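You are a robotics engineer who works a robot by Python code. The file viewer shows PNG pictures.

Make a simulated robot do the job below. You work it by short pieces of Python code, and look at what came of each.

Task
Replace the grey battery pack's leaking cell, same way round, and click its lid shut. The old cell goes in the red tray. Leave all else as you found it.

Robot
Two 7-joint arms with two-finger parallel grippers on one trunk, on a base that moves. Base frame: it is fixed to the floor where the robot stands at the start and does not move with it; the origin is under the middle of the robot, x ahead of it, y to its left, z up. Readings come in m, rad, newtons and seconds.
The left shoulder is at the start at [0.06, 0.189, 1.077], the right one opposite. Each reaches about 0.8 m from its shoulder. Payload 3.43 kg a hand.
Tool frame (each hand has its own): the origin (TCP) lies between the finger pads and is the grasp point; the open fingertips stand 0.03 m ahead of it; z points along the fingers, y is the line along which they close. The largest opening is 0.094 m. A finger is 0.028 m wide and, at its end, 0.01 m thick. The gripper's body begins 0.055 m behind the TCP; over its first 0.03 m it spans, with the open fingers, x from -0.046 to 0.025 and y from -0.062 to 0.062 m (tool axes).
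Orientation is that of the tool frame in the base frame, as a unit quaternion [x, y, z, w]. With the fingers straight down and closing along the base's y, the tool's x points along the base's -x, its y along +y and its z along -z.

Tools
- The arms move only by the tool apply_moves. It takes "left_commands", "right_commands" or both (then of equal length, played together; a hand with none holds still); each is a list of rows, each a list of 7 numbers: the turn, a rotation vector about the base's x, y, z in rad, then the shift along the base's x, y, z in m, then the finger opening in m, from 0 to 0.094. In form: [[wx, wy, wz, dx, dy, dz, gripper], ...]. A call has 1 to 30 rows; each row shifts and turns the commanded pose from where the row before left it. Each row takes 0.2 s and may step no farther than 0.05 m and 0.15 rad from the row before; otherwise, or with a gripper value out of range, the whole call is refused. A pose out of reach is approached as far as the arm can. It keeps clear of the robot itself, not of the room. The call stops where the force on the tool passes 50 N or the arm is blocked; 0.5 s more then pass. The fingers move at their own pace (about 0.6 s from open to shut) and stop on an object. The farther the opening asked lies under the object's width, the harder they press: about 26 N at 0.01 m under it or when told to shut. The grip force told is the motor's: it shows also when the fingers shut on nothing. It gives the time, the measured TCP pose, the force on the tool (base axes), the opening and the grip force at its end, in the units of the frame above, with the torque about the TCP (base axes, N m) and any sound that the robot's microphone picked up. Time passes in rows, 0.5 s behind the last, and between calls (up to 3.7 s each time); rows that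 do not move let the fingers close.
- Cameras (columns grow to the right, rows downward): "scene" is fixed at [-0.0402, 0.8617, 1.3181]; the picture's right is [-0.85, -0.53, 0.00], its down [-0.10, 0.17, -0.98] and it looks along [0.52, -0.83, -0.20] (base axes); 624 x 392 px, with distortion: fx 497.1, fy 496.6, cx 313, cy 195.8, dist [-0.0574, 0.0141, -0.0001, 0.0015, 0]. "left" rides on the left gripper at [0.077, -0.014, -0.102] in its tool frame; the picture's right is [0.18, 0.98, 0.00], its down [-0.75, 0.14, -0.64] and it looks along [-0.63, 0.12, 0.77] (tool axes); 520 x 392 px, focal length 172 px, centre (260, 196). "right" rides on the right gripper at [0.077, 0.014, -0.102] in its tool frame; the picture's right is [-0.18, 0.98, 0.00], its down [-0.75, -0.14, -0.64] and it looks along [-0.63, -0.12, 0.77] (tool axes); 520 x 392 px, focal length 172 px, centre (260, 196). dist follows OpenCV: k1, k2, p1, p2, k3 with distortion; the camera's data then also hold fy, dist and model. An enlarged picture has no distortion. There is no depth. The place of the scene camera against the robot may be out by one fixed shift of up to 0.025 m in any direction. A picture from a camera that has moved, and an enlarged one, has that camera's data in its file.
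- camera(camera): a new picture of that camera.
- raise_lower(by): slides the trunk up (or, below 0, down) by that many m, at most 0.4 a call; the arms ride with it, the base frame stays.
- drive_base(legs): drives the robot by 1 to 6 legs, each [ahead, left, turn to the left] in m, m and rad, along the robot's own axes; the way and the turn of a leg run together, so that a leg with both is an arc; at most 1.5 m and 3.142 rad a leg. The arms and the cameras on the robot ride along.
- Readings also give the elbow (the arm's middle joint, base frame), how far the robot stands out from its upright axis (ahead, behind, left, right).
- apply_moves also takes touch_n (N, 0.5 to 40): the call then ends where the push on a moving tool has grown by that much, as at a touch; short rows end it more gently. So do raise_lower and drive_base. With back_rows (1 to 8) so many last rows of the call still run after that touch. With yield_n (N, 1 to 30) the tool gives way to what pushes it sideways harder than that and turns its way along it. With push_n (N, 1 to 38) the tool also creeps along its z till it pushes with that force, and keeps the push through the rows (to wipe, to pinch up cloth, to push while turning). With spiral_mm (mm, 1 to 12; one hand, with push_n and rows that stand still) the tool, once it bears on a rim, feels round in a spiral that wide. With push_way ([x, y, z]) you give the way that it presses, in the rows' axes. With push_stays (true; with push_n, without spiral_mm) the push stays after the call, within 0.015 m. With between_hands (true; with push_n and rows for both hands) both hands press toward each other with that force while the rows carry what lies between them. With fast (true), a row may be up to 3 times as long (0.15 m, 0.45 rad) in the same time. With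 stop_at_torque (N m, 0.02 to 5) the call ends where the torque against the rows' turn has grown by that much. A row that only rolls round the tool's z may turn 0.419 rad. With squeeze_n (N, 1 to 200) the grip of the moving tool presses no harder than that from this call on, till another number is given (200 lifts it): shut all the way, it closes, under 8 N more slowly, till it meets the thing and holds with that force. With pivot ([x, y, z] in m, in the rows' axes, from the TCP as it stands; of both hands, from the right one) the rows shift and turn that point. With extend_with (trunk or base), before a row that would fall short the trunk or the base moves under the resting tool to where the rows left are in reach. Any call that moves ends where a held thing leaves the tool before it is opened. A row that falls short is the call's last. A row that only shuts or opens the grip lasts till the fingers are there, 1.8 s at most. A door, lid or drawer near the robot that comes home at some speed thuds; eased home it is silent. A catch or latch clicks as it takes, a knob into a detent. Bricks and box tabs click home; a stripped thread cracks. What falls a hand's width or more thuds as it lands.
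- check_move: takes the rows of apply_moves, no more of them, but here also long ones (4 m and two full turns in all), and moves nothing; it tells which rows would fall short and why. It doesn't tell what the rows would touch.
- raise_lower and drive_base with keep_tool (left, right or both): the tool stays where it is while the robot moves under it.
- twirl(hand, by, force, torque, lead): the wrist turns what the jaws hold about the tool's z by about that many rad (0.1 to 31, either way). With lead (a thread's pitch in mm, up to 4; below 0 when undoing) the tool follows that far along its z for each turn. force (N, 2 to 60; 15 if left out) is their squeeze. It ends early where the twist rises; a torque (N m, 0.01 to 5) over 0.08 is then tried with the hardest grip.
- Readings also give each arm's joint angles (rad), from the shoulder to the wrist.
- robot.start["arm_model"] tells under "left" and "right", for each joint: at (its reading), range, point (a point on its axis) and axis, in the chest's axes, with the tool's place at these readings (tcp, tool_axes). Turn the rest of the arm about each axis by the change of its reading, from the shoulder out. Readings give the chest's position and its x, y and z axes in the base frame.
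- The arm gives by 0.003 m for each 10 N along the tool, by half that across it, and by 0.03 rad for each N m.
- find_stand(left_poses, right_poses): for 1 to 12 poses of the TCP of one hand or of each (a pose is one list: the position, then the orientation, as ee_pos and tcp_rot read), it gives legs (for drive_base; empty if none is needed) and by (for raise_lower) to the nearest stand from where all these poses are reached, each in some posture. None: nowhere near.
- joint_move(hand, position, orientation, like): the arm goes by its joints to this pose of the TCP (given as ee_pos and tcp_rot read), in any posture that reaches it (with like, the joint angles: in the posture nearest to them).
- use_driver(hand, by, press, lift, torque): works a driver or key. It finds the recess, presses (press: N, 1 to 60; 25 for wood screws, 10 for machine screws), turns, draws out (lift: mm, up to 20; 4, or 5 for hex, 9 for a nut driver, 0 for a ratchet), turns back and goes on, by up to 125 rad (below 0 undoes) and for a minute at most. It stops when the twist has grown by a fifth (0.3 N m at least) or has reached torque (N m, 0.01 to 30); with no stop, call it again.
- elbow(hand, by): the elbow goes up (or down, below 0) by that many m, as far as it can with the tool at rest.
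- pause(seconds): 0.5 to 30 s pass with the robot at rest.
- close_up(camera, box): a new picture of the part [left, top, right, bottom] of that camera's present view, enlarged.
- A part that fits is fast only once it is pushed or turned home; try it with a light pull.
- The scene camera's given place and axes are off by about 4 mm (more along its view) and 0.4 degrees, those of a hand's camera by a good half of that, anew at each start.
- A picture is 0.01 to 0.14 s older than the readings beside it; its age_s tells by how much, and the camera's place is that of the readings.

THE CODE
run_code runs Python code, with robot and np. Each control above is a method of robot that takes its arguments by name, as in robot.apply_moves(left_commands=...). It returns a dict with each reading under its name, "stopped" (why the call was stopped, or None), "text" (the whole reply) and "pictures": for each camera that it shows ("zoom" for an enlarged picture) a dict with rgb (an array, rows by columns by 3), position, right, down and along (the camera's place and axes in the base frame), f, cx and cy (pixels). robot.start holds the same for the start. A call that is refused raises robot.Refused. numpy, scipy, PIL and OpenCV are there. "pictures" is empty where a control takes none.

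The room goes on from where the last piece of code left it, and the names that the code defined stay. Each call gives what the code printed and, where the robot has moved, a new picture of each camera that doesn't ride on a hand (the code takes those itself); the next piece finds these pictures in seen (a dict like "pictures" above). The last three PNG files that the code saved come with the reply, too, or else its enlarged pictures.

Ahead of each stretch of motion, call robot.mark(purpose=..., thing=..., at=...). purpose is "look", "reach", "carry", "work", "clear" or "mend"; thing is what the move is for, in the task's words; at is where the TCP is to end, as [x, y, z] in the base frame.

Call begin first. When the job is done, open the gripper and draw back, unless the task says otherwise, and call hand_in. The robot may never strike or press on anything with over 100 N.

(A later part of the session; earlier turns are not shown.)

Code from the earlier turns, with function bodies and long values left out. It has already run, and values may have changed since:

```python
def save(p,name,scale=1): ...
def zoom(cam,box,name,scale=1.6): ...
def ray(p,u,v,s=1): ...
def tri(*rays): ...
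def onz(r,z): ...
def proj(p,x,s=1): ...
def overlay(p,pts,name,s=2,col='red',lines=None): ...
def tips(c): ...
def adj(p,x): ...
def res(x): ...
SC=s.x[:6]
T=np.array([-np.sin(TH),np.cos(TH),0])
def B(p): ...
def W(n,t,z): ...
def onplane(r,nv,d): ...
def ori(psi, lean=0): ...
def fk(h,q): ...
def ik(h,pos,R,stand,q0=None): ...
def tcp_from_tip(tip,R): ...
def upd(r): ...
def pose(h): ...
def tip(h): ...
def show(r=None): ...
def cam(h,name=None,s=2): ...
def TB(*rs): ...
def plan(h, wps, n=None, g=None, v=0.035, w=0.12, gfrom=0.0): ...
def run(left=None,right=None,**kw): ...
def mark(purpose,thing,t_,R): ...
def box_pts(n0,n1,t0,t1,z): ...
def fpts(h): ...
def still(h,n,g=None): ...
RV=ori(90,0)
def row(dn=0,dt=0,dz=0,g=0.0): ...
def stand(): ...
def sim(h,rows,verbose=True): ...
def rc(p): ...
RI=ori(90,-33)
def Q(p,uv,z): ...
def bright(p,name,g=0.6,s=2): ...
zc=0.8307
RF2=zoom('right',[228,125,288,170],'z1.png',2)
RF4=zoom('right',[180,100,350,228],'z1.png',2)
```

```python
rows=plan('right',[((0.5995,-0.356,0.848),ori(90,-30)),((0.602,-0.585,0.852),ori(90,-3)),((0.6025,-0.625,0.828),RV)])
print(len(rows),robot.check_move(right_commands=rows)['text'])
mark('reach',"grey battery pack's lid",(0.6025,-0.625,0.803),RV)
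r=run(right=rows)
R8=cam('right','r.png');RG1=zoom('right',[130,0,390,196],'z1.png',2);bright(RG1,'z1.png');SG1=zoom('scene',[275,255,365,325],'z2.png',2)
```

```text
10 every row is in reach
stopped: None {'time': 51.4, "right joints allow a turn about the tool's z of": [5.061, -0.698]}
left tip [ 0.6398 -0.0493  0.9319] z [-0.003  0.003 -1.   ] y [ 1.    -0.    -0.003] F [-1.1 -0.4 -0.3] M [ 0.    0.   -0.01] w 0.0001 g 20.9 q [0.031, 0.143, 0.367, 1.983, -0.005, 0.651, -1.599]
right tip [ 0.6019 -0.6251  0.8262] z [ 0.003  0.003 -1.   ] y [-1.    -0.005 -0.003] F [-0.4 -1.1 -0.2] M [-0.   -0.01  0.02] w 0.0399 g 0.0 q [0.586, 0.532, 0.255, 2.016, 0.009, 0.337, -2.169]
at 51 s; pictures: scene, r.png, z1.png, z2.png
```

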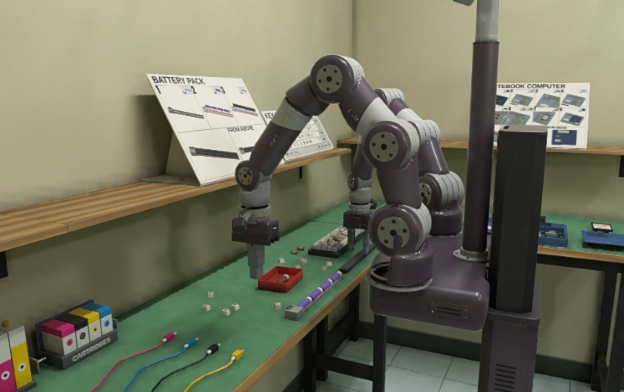

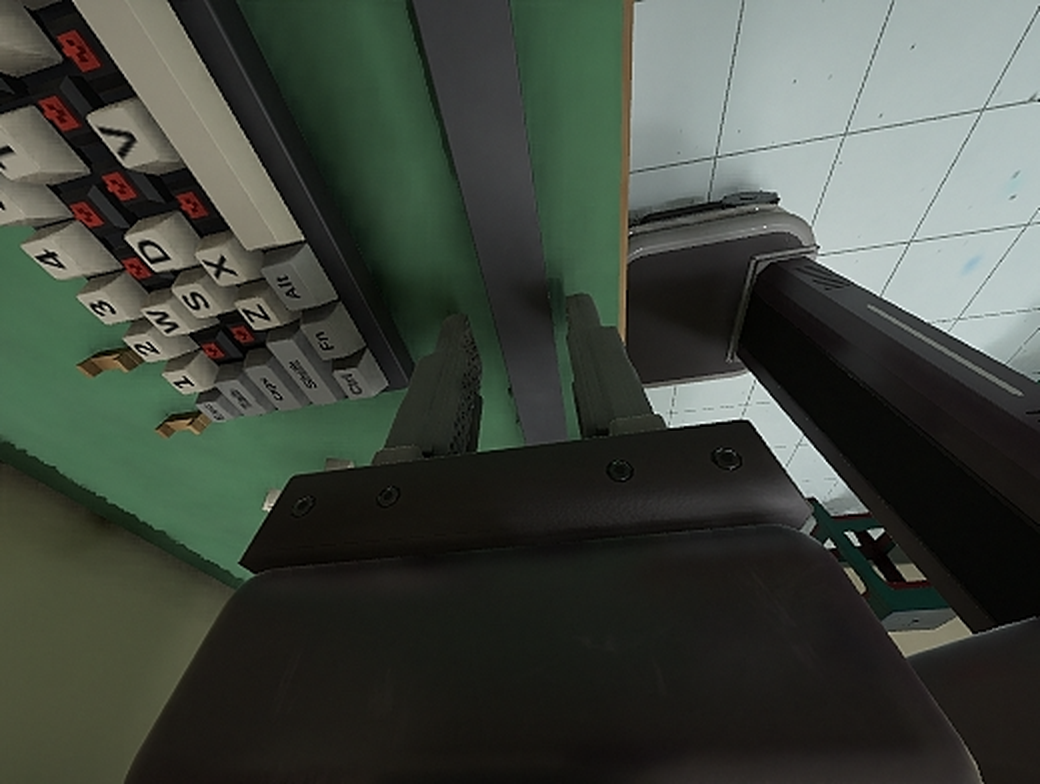

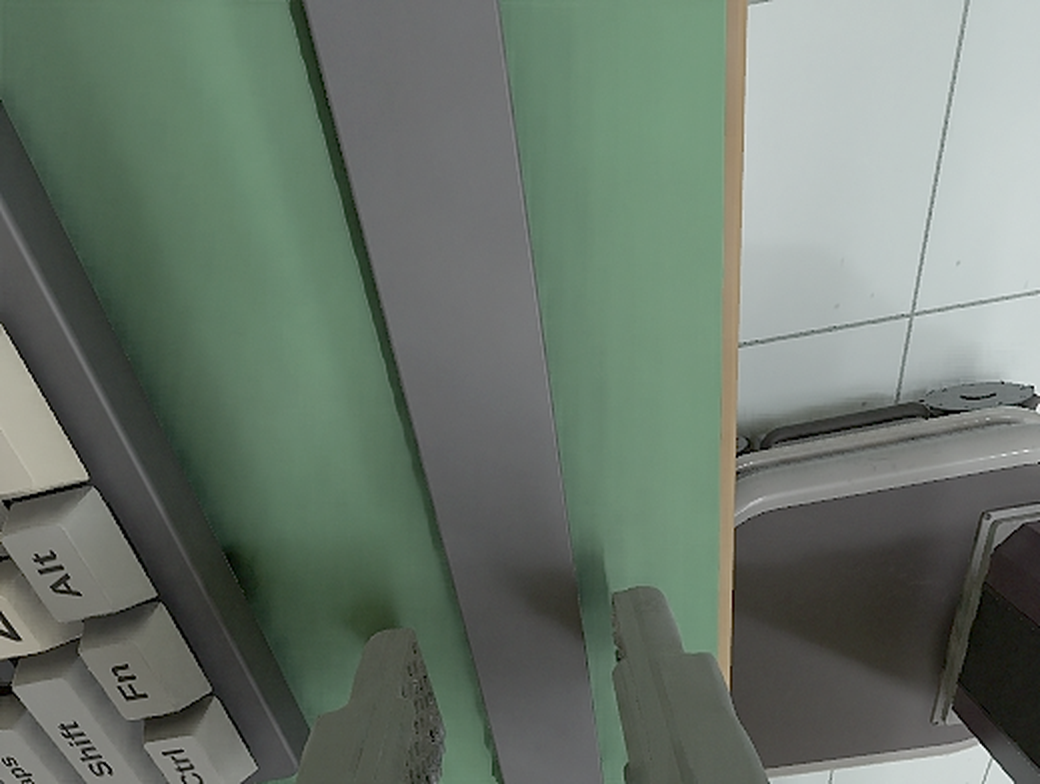

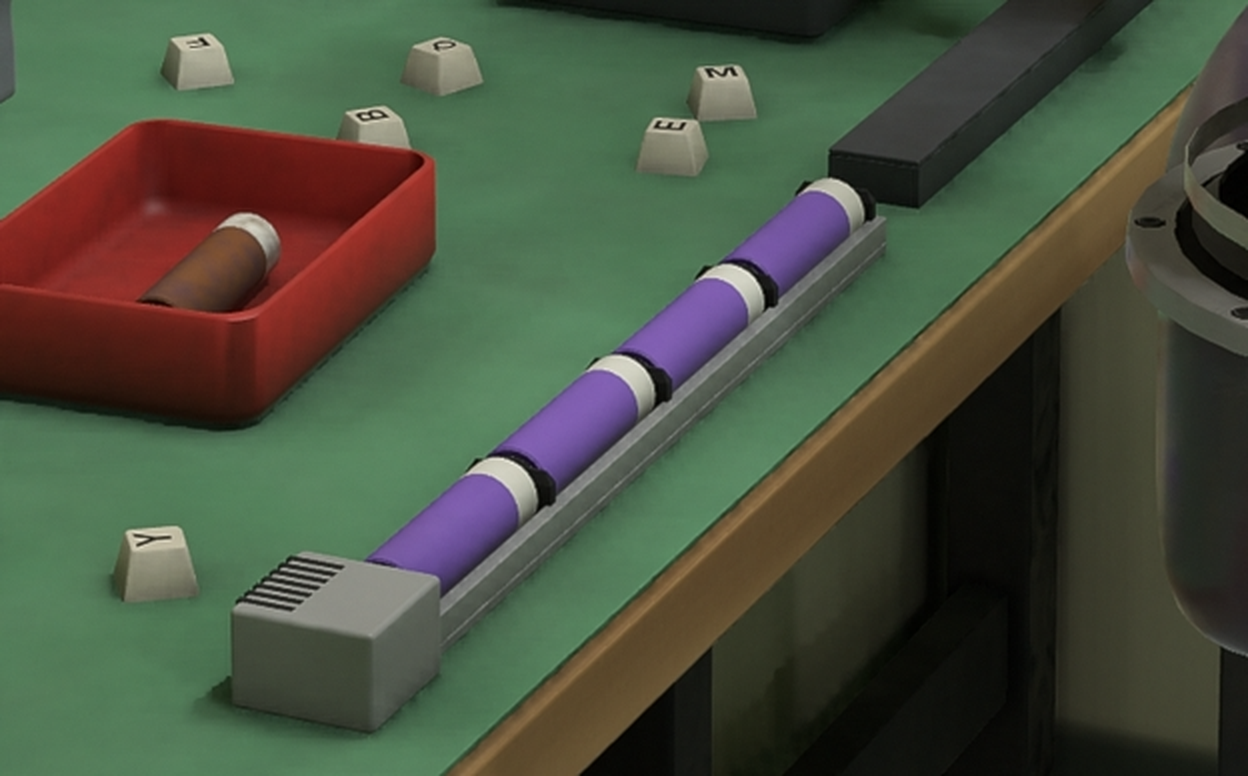

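```python
P=[Q(RG1,uv,.8125) for uv in [(304,3),(498,3),(503,775),(601,775)]];print(np.array(P))
nl=np.mean([p[0] for p in P]);print(nl)
r=run(right=plan('right',[((nl,-0.625,0.8035),RV)],n=4))
print(B(tip('right')))
r=run(right=[row(g=0.0)],squeeze_n=12)
LG=B(tip('right'));LGR=pose('right')[1]
RG2=zoom('right',[130,0,390,196],'z1.png',2);bright(RG2,'z1.png');SG2=zoom('scene',[275,255,365,325],'z2.png',2)
```

```text
[[ 0.6166 -0.7293  0.8125]
 [ 0.5896 -0.7243  0.8125]
 [ 0.6171 -0.5867  0.8125]
 [ 0.5909 -0.5819  0.8125]]
0.6035573008689444
stopped: None {'time': 52.6, "right joints allow a turn about the tool's z of": [5.061, -0.873]}
left tip [ 0.6398 -0.0492  0.9319] z [-0.003  0.003 -1.   ] y [ 1.    -0.    -0.003] F [0.4 0.6 0.6] M [-0.03 -0.03 -0.01] w 0.0001 g 20.5 q [0.031, 0.143, 0.367, 1.983, -0.005, 0.651, -1.599]
right tip [ 0.6031 -0.6266  0.8054] z [-0.002  0.006 -1.   ] y [-1.     0.006  0.002] F [0.1 0.3 0.4] M [ 0.02 -0.    0.02] w 0.0399 g 0.0 q [0.586, 0.586, 0.279, 1.988, 0.01, 0.29, -2.162]
[ 0.6031 -0.6266  0.8054]
stopped: None {'time': 53.8, "right joints allow a turn about the tool's z of": [5.061, -0.873]}
left tip [ 0.6398 -0.0492  0.9319] z [-0.003  0.003 -1.   ] y [ 1.    -0.    -0.003] F [ 0.1 -0.1  0.5] M [-0.02  0.   -0.02] w 0.0001 g 20.5 q [0.031, 0.143, 0.367, 1.983, -0.005, 0.651, -1.599]
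right tip [ 0.6018 -0.6253  0.8055] z [-0.003 -0.003 -1.   ] y [-1.     0.004  0.003] F [-0.1  1.1  0. ] M [0.   0.02 0.  ] w 0.0268 g 10.4 q [0.583, 0.583, 0.281, 1.991, -0.007, 0.284, -2.143]
at 54 s; pictures: scene, z1.png, z2.png
```

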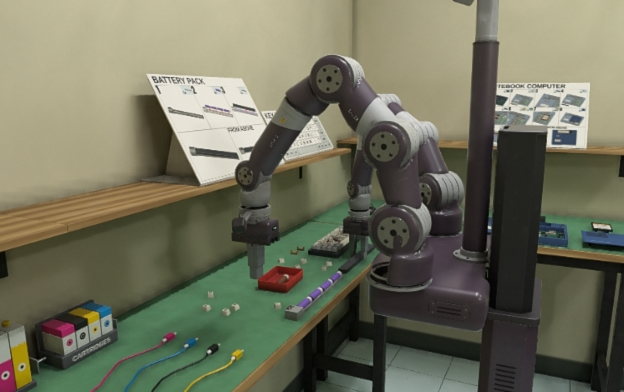

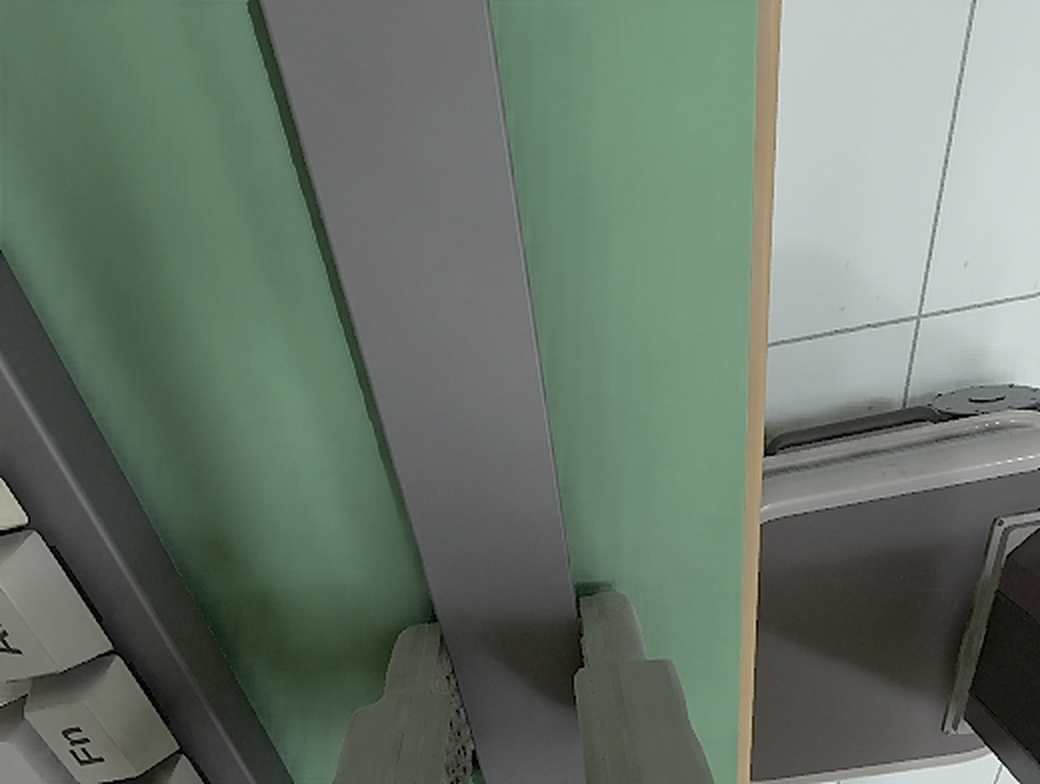

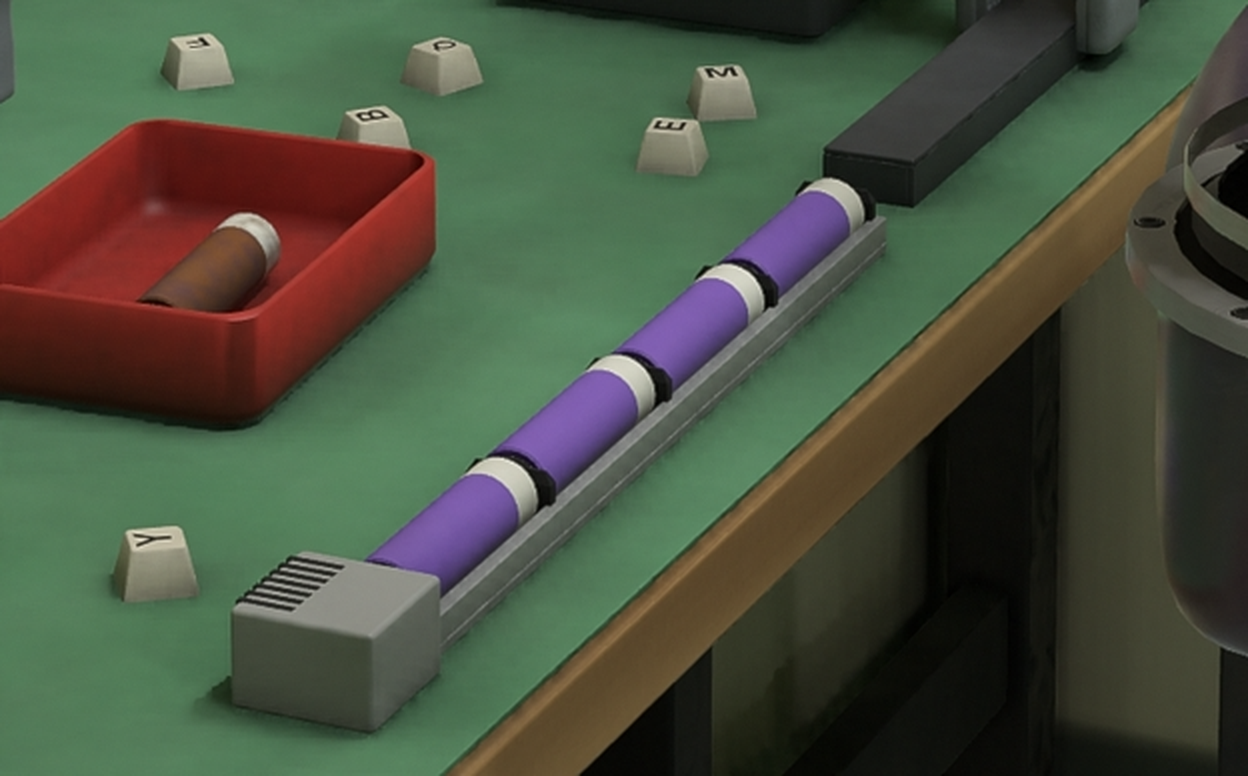

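```python
mark('carry',"grey battery pack's lid",(0.5984,-0.308,0.8155),RV)
rows=plan('right',[((0.6015,-0.622,0.838),RV),((0.5988,-0.335,0.842),RV),((0.5984,-0.3085,0.832),RV)])
print(len(rows),robot.check_move(right_commands=rows)['text'])
r=run(right=rows)
LH1=zoom('left',[185,150,275,218],'z1.png',2);bright(LH1,'z1.png');SH1=zoom('scene',[280,262,360,322],'z2.png',2)
RH1=zoom('right',[130,0,390,196],'z3.png',2);bright(RH1,'z3.png')
```

```text
11 every row is in reach
stopped: None {'time': 57.0, "right joints allow a turn about the tool's z of": [4.014, -1.745]}
left tip [ 0.6404 -0.049   0.9295] z [-0.004  0.002 -1.   ] y [ 1.    -0.    -0.004] F [ 0.1 -0.2 -0.2] M [ 0.    0.   -0.01] w 0.0001 g 20.4 q [0.031, 0.143, 0.367, 1.983, -0.005, 0.651, -1.599]
right tip [ 0.6012 -0.3081  0.8293] z [ 0.004 -0.002 -1.   ] y [-1.    -0.004 -0.004] F [-0.3 -0.2 -0.4] M [-0.02  0.    0.  ] w 0.0268 g 10.2 q [-0.429, 0.438, 0.326, 2.098, -0.009, 0.274, -1.138]
at 57 s; pictures: scene, z1.png, z2.png, z3.png
```

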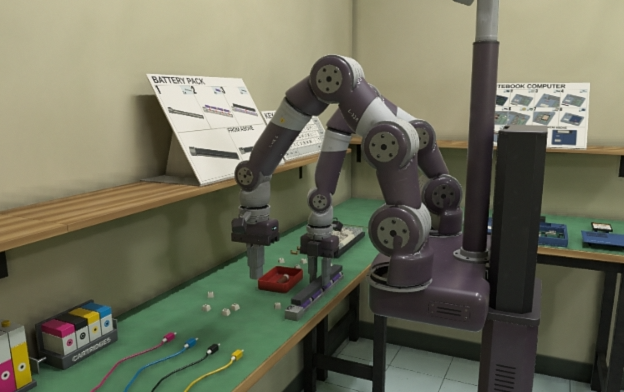

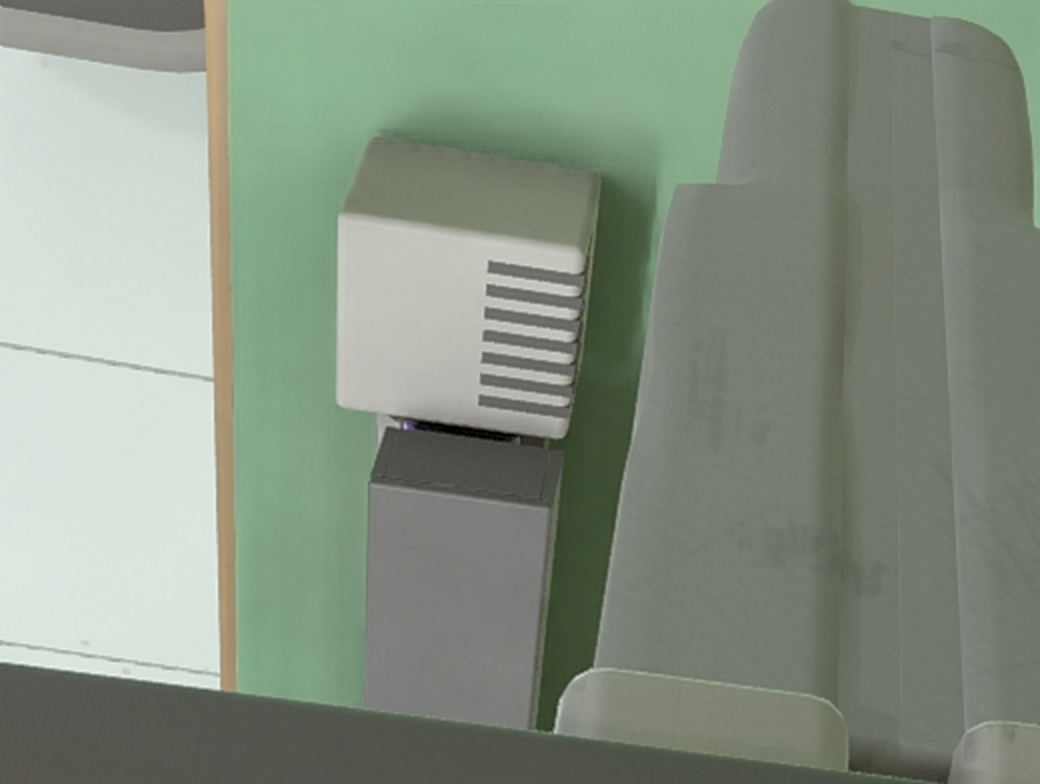

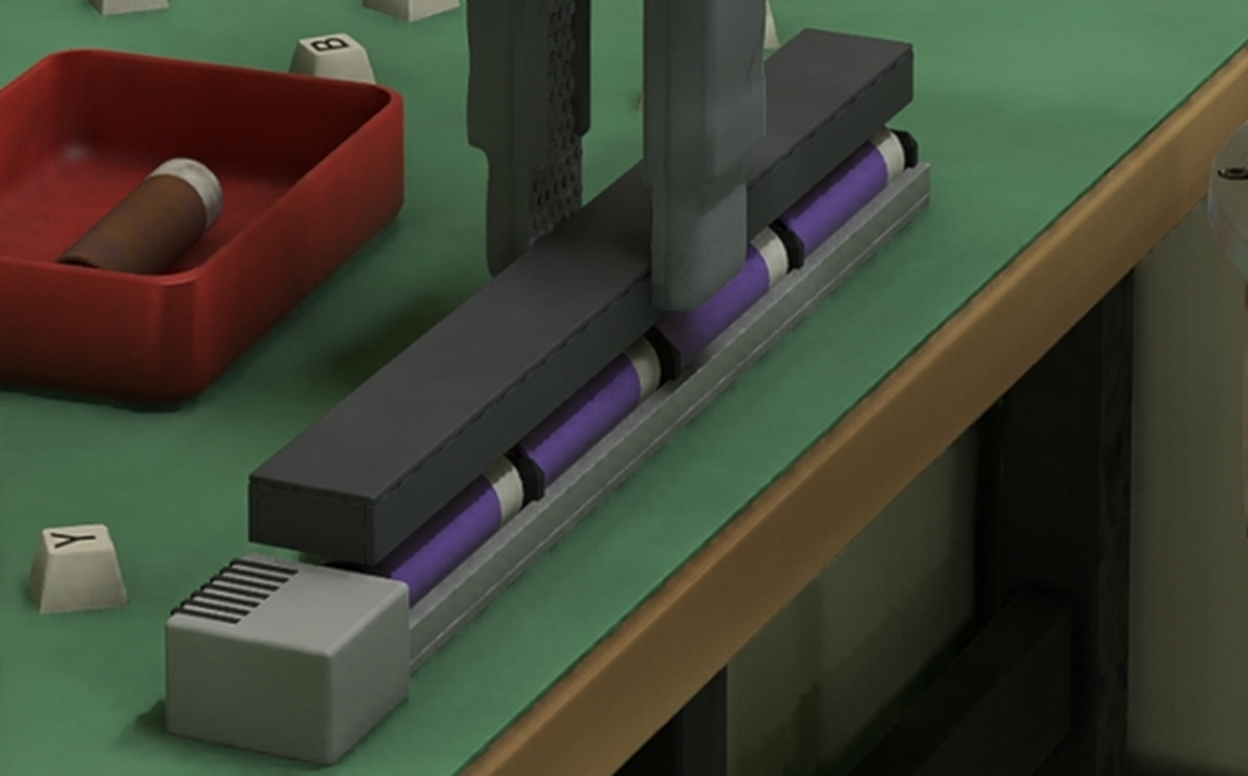

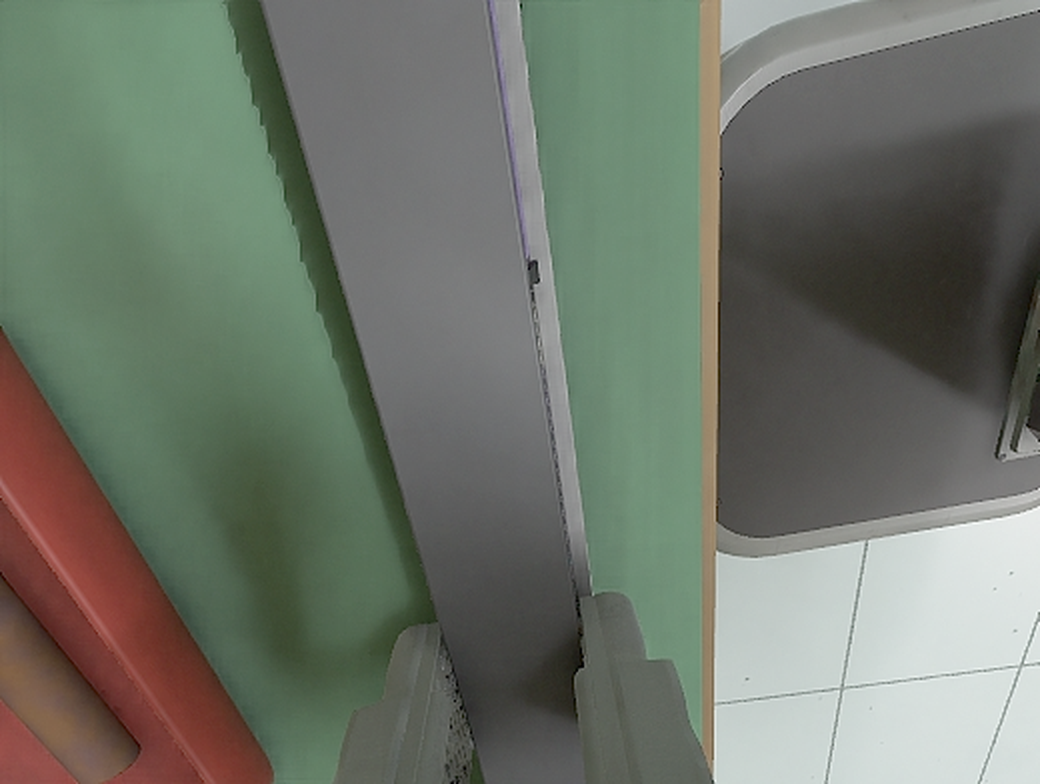

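```python
sh=adj(SH1,SC)
print('head near front top',TB(ray(LH1,338,211,2),ray(sh,330,657,2)))
print('head far front top',TB(ray(LH1,335,406,2),ray(sh,410,580,2)))
print('head far back top',TB(ray(LH1,565,440,2),ray(sh,243,554,2)))
print('lid near front top',TB(ray(LH1,370,486,2),ray(sh,375,497,2)))
print('lid near back top',TB(ray(LH1,551,510,2),ray(sh,248,476,2)))
print('lid near front bot',TB(ray(LH1,386,427,2),ray(sh,375,565,2)))
print('lid near back bot',TB(ray(LH1,563,452,2),ray(sh,249,541,2)))
for uv in [(261,3),(487,3),(438,615),(574,595)]:print('lid',Q(RH1,uv,.8363))
for uv in [(520,3),(554,300),(592,590)]:print('base',Q(RH1,uv,.8095))
print('scene far: base',B(onplane(ray(sh,930,163,2),T,-0.4485)),'lid',B(onplane(ray(sh,913,99,2),T,-0.4485)))
```

```text
head near front top (array([ 0.5783, -0.1273,  0.8203]), array([0.0018, 0.0018]))
head far front top (array([ 0.5785, -0.1611,  0.8214]), array([0.002, 0.002]))
head far back top (array([ 0.6134, -0.1609,  0.8207]), array([0.0014, 0.0014]))
lid near front top (array([ 0.5867, -0.1634,  0.8358]), array([0.0018, 0.0018]))
lid near back top (array([ 0.6132, -0.1627,  0.8358]), array([0.0016, 0.0016]))
lid near front bot (array([ 0.5865, -0.1626,  0.8225]), array([0.0019, 0.0019]))
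lid near back bot (array([ 0.6131, -0.1621,  0.8227]), array([0.0019, 0.0019]))
lid [ 0.6164 -0.4093  0.8363]
lid [ 0.5894 -0.4044  0.8363]
lid [ 0.6159 -0.328   0.8363]
lid [ 0.5892 -0.3274  0.8363]
base [ 0.585  -0.4078  0.8095]
base [ 0.5855 -0.3716  0.8095]
base [ 0.5852 -0.3157  0.8095]
scene far: base [ 0.5838 -0.4485  0.8076] lid [ 0.5882 -0.4485  0.8224]
at 57 s; pictures: none, as the robot has not moved
```

```python
r=run(right=[row(-0.002,0,0),row(-0.0015,0,0)])
LH1=zoom('left',[185,150,275,218],'z1.png',2);bright(LH1,'z1.png');SH1=zoom('scene',[280,262,360,322],'z2.png',2)
RH1=zoom('right',[130,0,390,196],'z3.png',2);bright(RH1,'z3.png')
```

```text
stopped: None {'time': 57.7, "right joints allow a turn about the tool's z of": [4.014, -1.745]}
left tip [ 0.6404 -0.0491  0.9295] z [-0.004  0.002 -1.   ] y [ 1.    -0.    -0.004] F [ 0.2 -0.  -0.5] M [ 0.05 -0.03 -0.01] w 0.0001 g 20.1 q [0.031, 0.143, 0.367, 1.983, -0.005, 0.651, -1.599]
right tip [ 0.5956 -0.3087  0.8301] z [ 0.006 -0.    -1.   ] y [-1.    -0.003 -0.006] F [ 0.5 -0.2 -0.5] M [-0.01 -0.02  0.02] w 0.0268 g 9.9 q [-0.435, 0.422, 0.332, 2.117, -0.01, 0.265, -1.129]
at 58 s; pictures: scene, z1.png, z2.png, z3.png
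```

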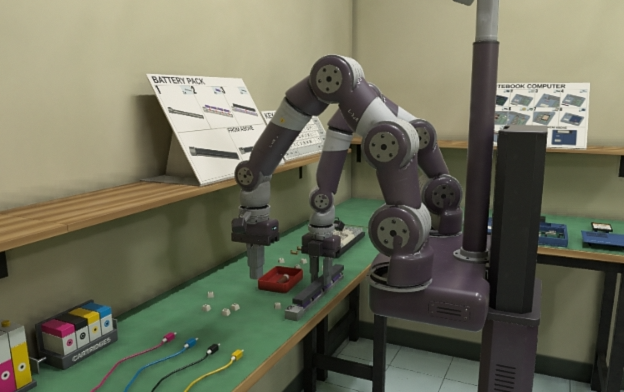

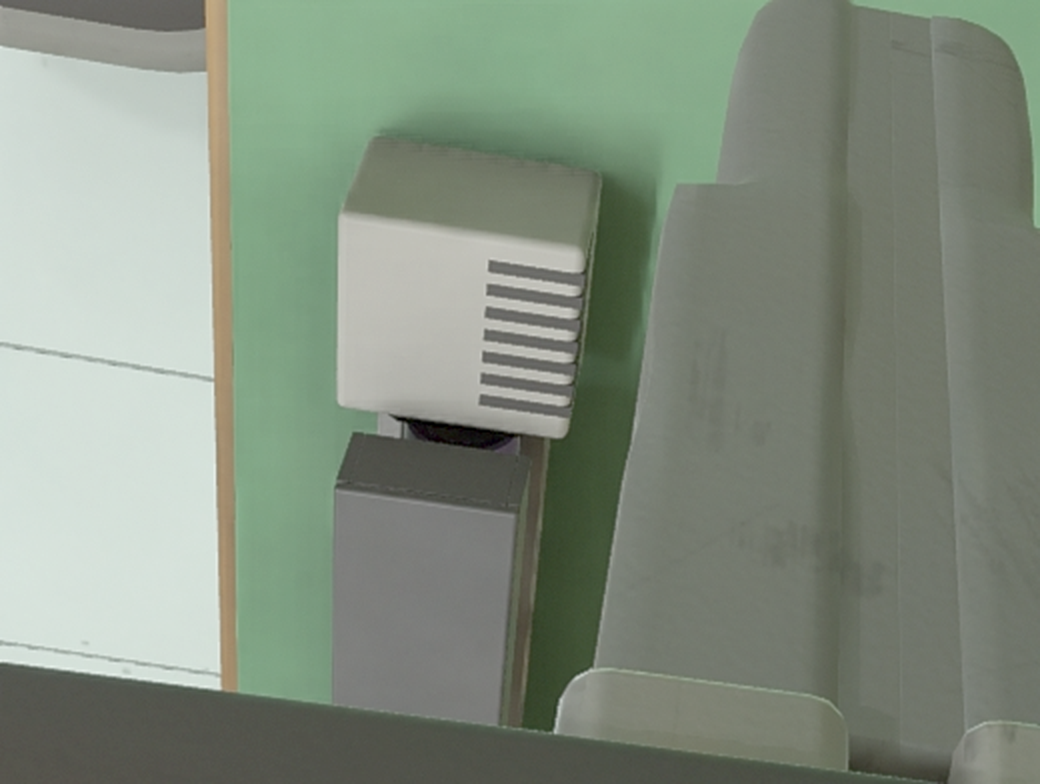

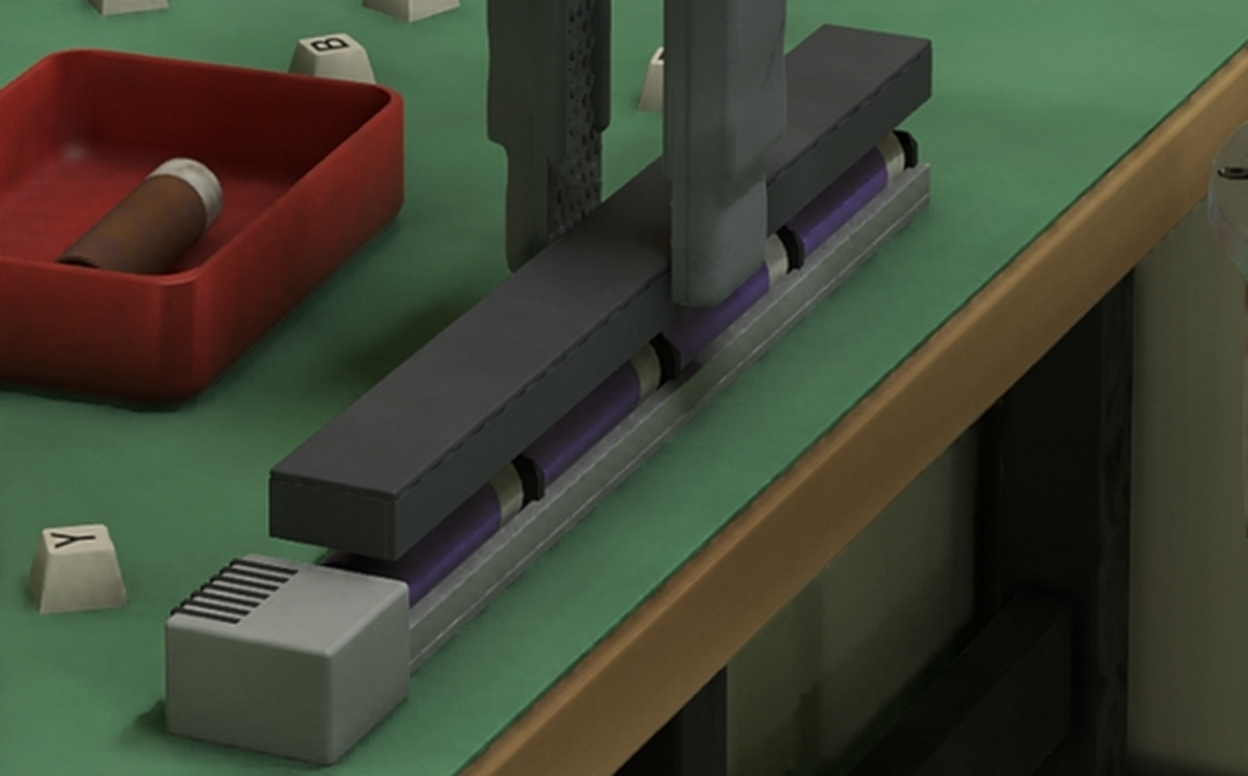

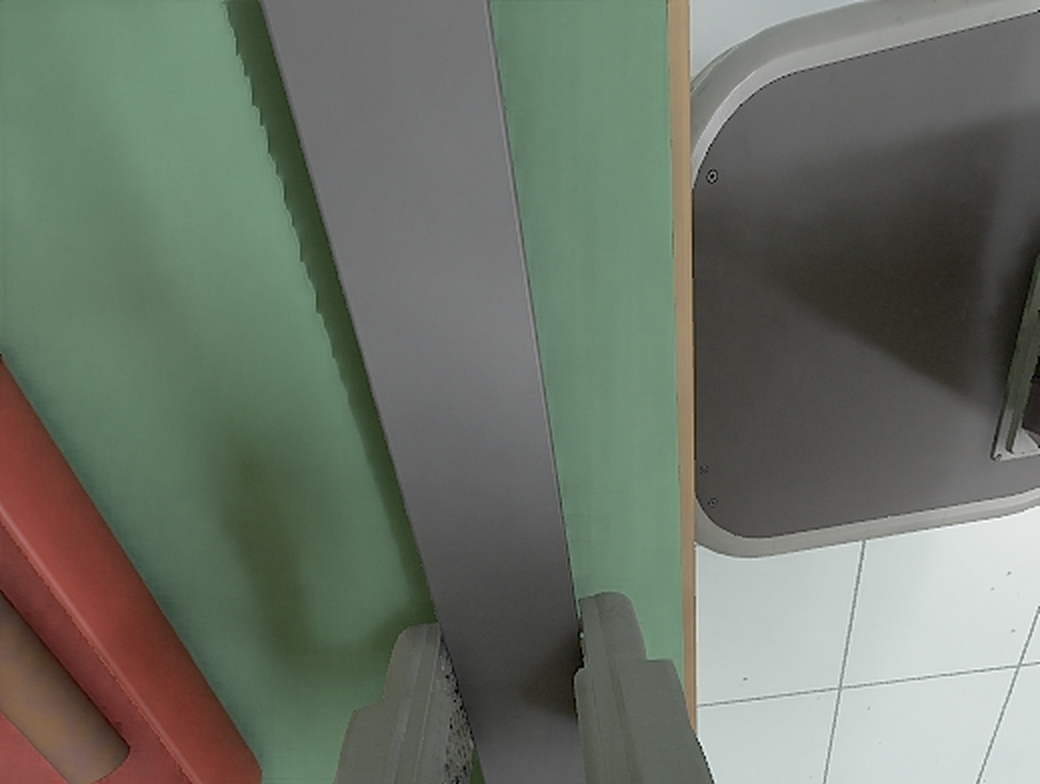

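```python
r=run(right=[row(0.0003,0.0003,-0.002)]+[row(dz=-0.002)]*8,touch_n=6)
LH1=zoom('left',[185,150,275,218],'z1.png',2);bright(LH1,'z1.png');SH1=zoom('scene',[280,262,360,322],'z2.png',2)
```

```text
stopped: None {'time': 59.9, "right joints allow a turn about the tool's z of": [4.014, -1.745]}
left tip [ 0.6402 -0.0492  0.9296] z [-0.004  0.002 -1.   ] y [ 1.    -0.    -0.004] F [-0.3 -0.7  0.4] M [-0.01  0.02  0.02] w 0.0001 g 20.5 q [0.031, 0.145, 0.367, 1.983, -0.005, 0.651, -1.599]
right tip [ 0.5966 -0.3101  0.8159] z [ 0.004 -0.002 -1.   ] y [-1.    -0.004 -0.004] F [-0.3  0.3  5.5] M [-0.03  0.06  0.01] w 0.0268 g 9.7 q [-0.433, 0.464, 0.353, 2.096, -0.012, 0.225, -1.131]
at 60 s; pictures: scene, z1.png, z2.png
```

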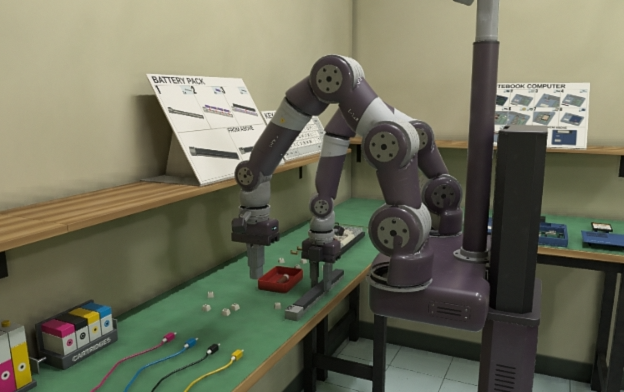

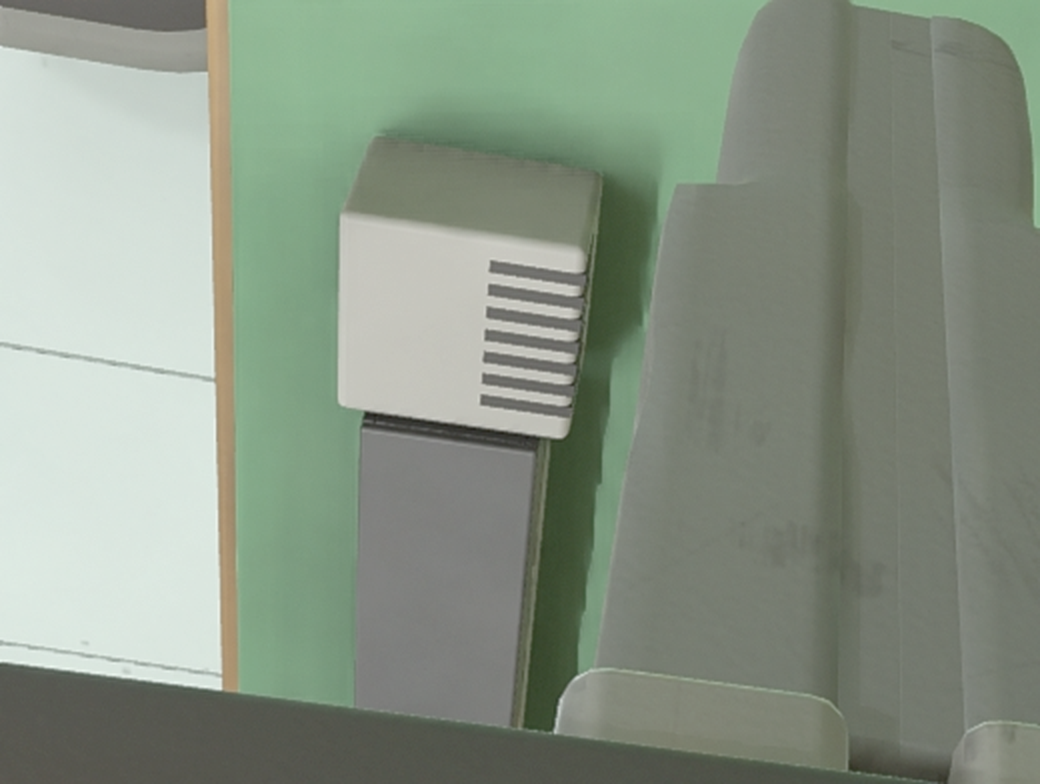

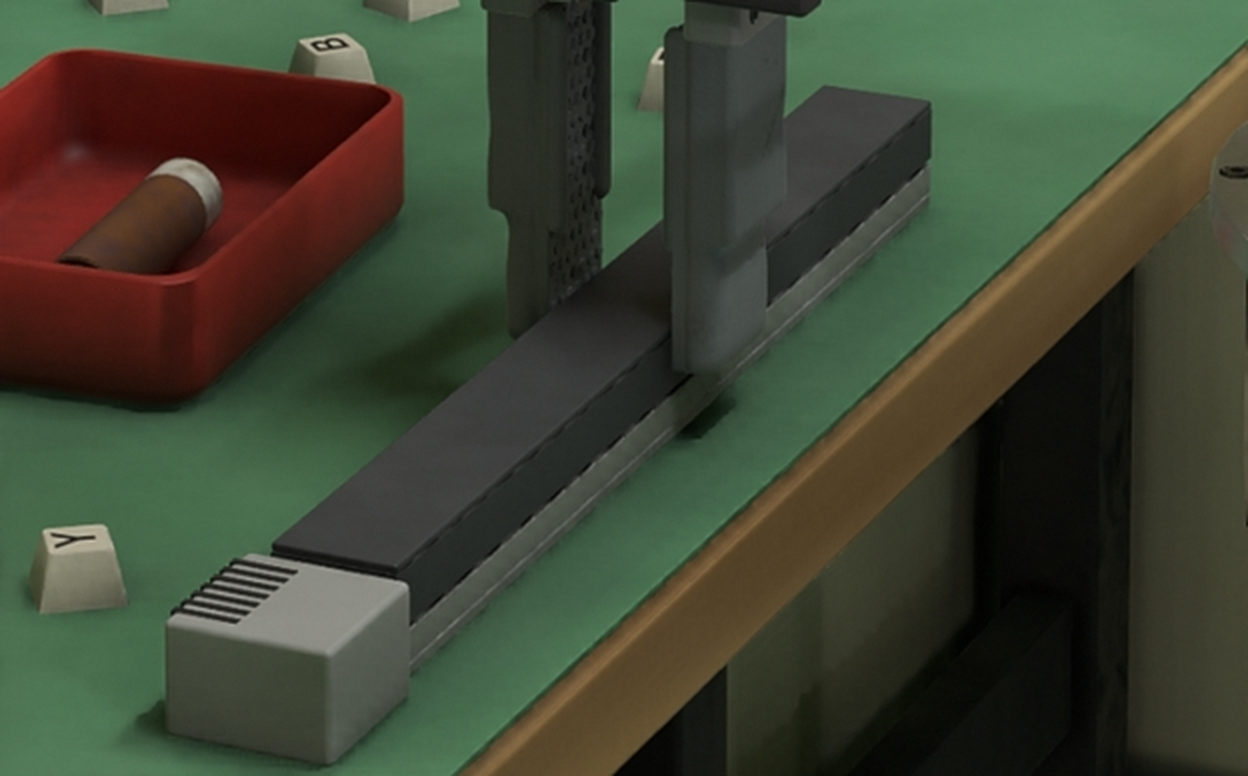

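```python
mark('work',"grey battery pack's lid",(0.5966,-0.310,0.8145),RV)
r=run(right=[row(dz=-0.001)]*3,touch_n=14)
LH1=zoom('left',[185,150,275,218],'z1.png',2);bright(LH1,'z1.png');SH1=zoom('scene',[280,262,360,322],'z2.png',2)
```

```text
stopped: None {'time': 60.7, "right joints allow a turn about the tool's z of": [4.014, -1.745]}
left tip [ 0.6399 -0.0493  0.9296] z [-0.001  0.002 -1.   ] y [ 1.    -0.    -0.001] F [ 0.4  0.5 -0.6] M [0.   0.01 0.  ] w 0.0001 g 20.5 q [0.031, 0.145, 0.367, 1.981, -0.005, 0.651, -1.599]
right tip [ 0.597  -0.3097  0.8153] z [ 0.004 -0.002 -1.   ] y [-1.    -0.004 -0.004] F [-0.6 -1.2  9.8] M [-0.03  0.08  0.01] w 0.0269 g 10.6 q [-0.431, 0.468, 0.353, 2.091, -0.012, 0.227, -1.133]
at 61 s; pictures: scene, z1.png, z2.png
```

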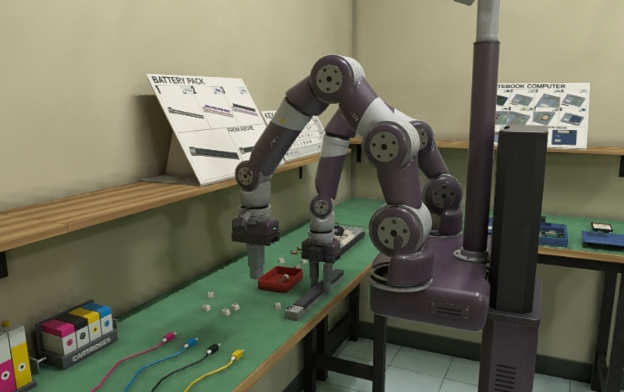

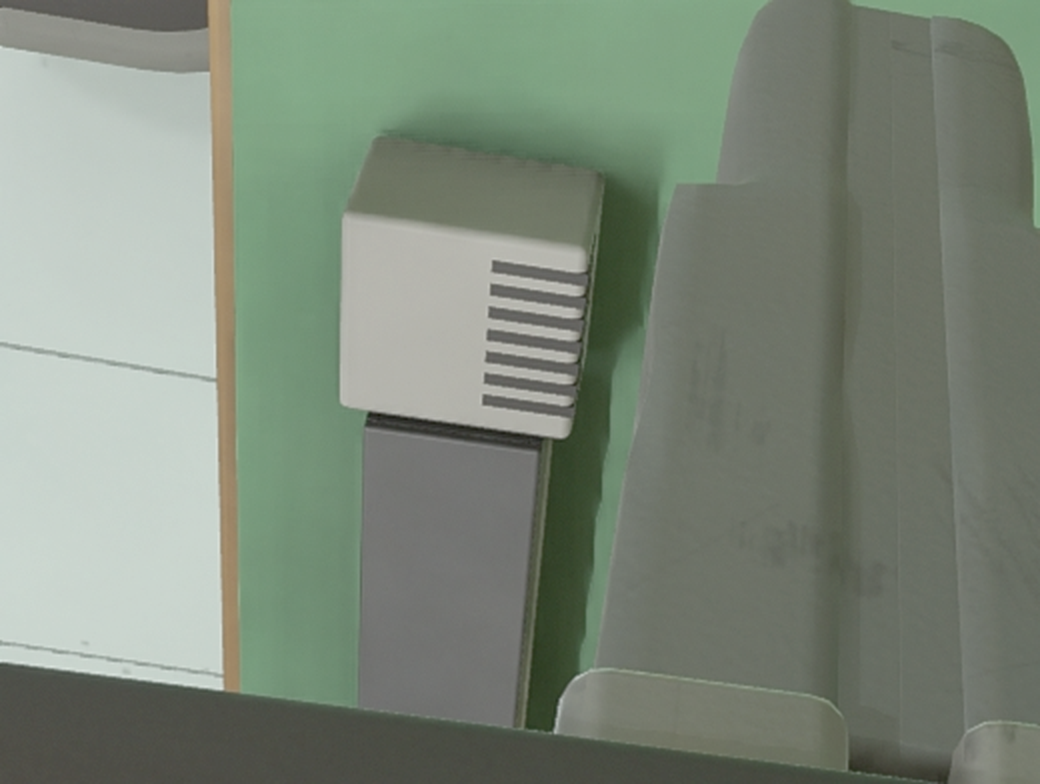

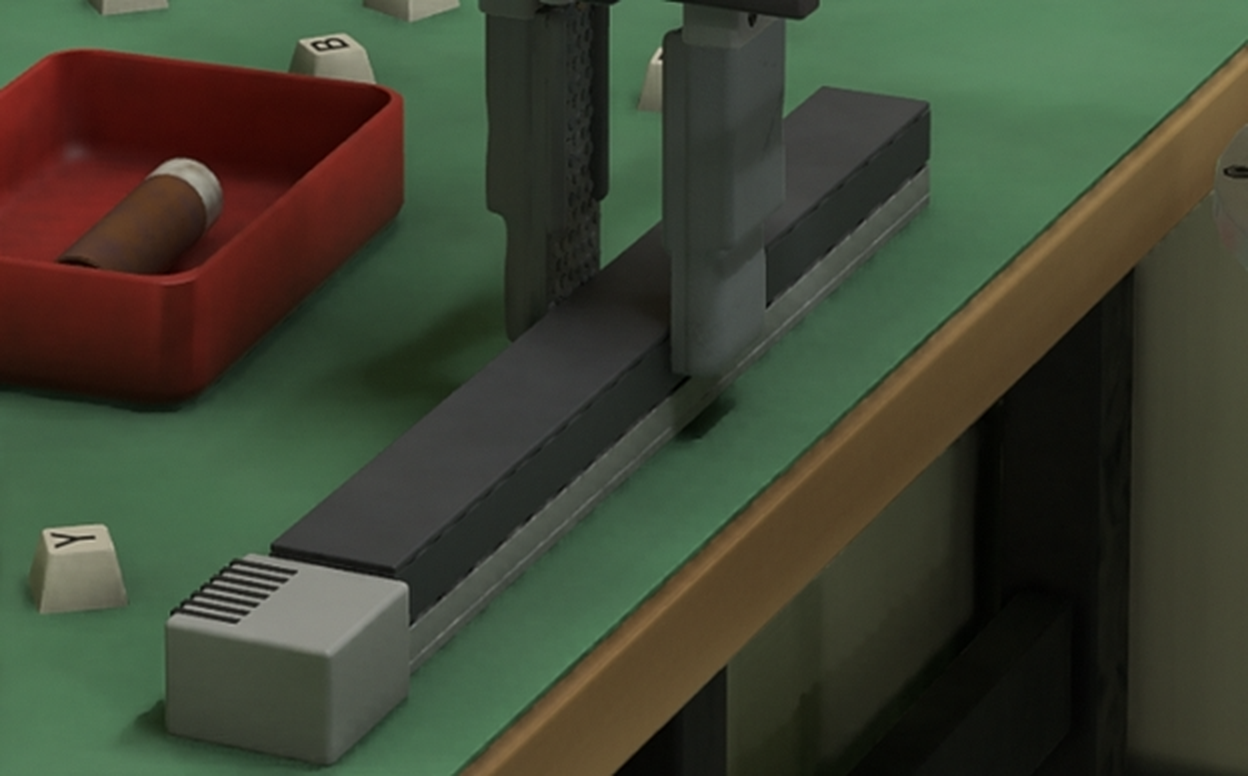

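```python
mark('reach',"grey battery pack's lid",(0.5975,-0.308,0.83),RV)
r=run(right=[row(dz=0.004,g=0.0),row(g=0.036),row(dz=0.009,g=0.036),row(0.0005,0.0015,0.009,g=0.036)])
print(B(tip('right')))
assert tip('right')[2]>0.827
r=run(right=[row(g=0.0)],squeeze_n=200)
SH1=zoom('scene',[280,262,360,322],'z1.png',2)
mark('work',"grey battery pack's lid",(0.5975,-0.308,0.8225),RV)
r=run(right=still('right',4),push_n=25)
print(r['text'])
SH2=zoom('scene',[280,262,360,322],'z2.png',2)
```

```text
stopped: None {'time': 62.1, "right joints allow a turn about the tool's z of": [4.014, -1.745], 'heard': 'snap'}
left tip [ 0.6403 -0.0491  0.9296] z [-0.004  0.002 -1.   ] y [ 1.    -0.    -0.004] F [ 0.2 -0.9 -0.7] M [0.   0.   0.04] w 0.0001 g 20.8 q [0.031, 0.143, 0.367, 1.981, -0.005, 0.651, -1.599]
right tip [ 0.5971 -0.3076  0.8335] z [ 0.005 -0.003 -1.   ] y [-1.    -0.004 -0.005] F [0.5 0.1 1.1] M [-0.01 -0.02  0.01] w 0.0354 g 0.1 q [-0.436, 0.419, 0.332, 2.112, -0.012, 0.274, -1.127]
[ 0.5971 -0.3076  0.8335]
stopped: None {'time': 62.6, "right joints allow a turn about the tool's z of": [4.014, -1.745]}
left tip [ 0.6404 -0.0492  0.9296] z [-0.004  0.002 -1.   ] y [ 1.    -0.    -0.004] F [-0.5 -1.   0.5] M [ 0.02 -0.02  0.02] w 0.0001 g 20.5 q [0.031, 0.143, 0.367, 1.983, -0.005, 0.651, -1.599]
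right tip [ 0.5971 -0.3076  0.8334] z [-0.001  0.004 -1.   ] y [-1.    -0.006  0.001] F [0.3 0.3 0.1] M [ 0.02  0.01 -0.01] w 0.0 g 20.5 q [-0.429, 0.419, 0.332, 2.112, 0.021, 0.276, -1.164]
stopped: None {'time': 63.6, "right joints allow a turn about the tool's z of": [4.014, -1.745]}
left tip [ 0.6372 -0.0491  0.9299] z [-0.001  0.002 -1.   ] y [ 1.    -0.    -0.001] F [0.3 0.9 0.8] M [-0.01 -0.03  0.01] w 0.0001 g 20.3 q [0.031, 0.147, 0.367, 1.981, -0.005, 0.649, -1.599]
right tip [ 0.5959 -0.3079  0.8251] z [ 0.003  0.005 -1.   ] y [-1.    -0.005 -0.003] F [-2.6 -3.5 25.8] M [-0.12  0.11  0.02] w 0.0 g 20.1 q [-0.429, 0.443, 0.342, 2.098, 0.012, 0.253, -1.157]
time: 63.6
left_ee_pos: [0.6382, 0.035, 0.9599]
left_tcp_rot: [0.659, 0.752, 0.0, -0.001]
left_contact_force: [0.2, 0.9, 0.8]
left_mean force: [-0.04, 0.01, 0.14]
left_moment: [-0.01, -0.03, 0.01]
left_width: 0.0001
left_gripper_force: 20.3
left_joint angles: [0.031, 0.147, 0.367, 1.981, -0.005, 0.649, -1.599]
left_elbow: [0.4532, 0.0026, 1.3585]
right_ee_pos: [0.6311, -0.2271, 0.8551]
right_tcp_rot: [0.754, -0.657, -0.001, -0.003]
right_contact_force: [-2.1, -3.8, 25.8]
right_mean force: [-0.76, -1.77, 12.23]
right_moment: [-0.13, 0.09, 0.02]
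right_width: 0.0
right_gripper_force: 20.1
right_joint angles: [-0.429, 0.443, 0.342, 2.098, 0.012, 0.253, -1.157]
right_elbow: [0.5439, -0.2849, 1.314]
right joints allow a turn about the tool's z of: [4.014, -1.745]
trunk travel left (down, up): [-0.654, 0.336]
robot x, y, heading: [0.2882, -0.2119, 0.131]
stands out: [0.429, 0.251, 0.304, 0.275]
chest position: [0.2865, -0.2123, 1.0804]
chest axes: [[0.9913, 0.1314, 0.0007], [-0.1314, 0.9913, -0.0004], [-0.0008, 0.0003, 1.0]]
at 64 s; pictures: scene, z1.png, z2.png
```

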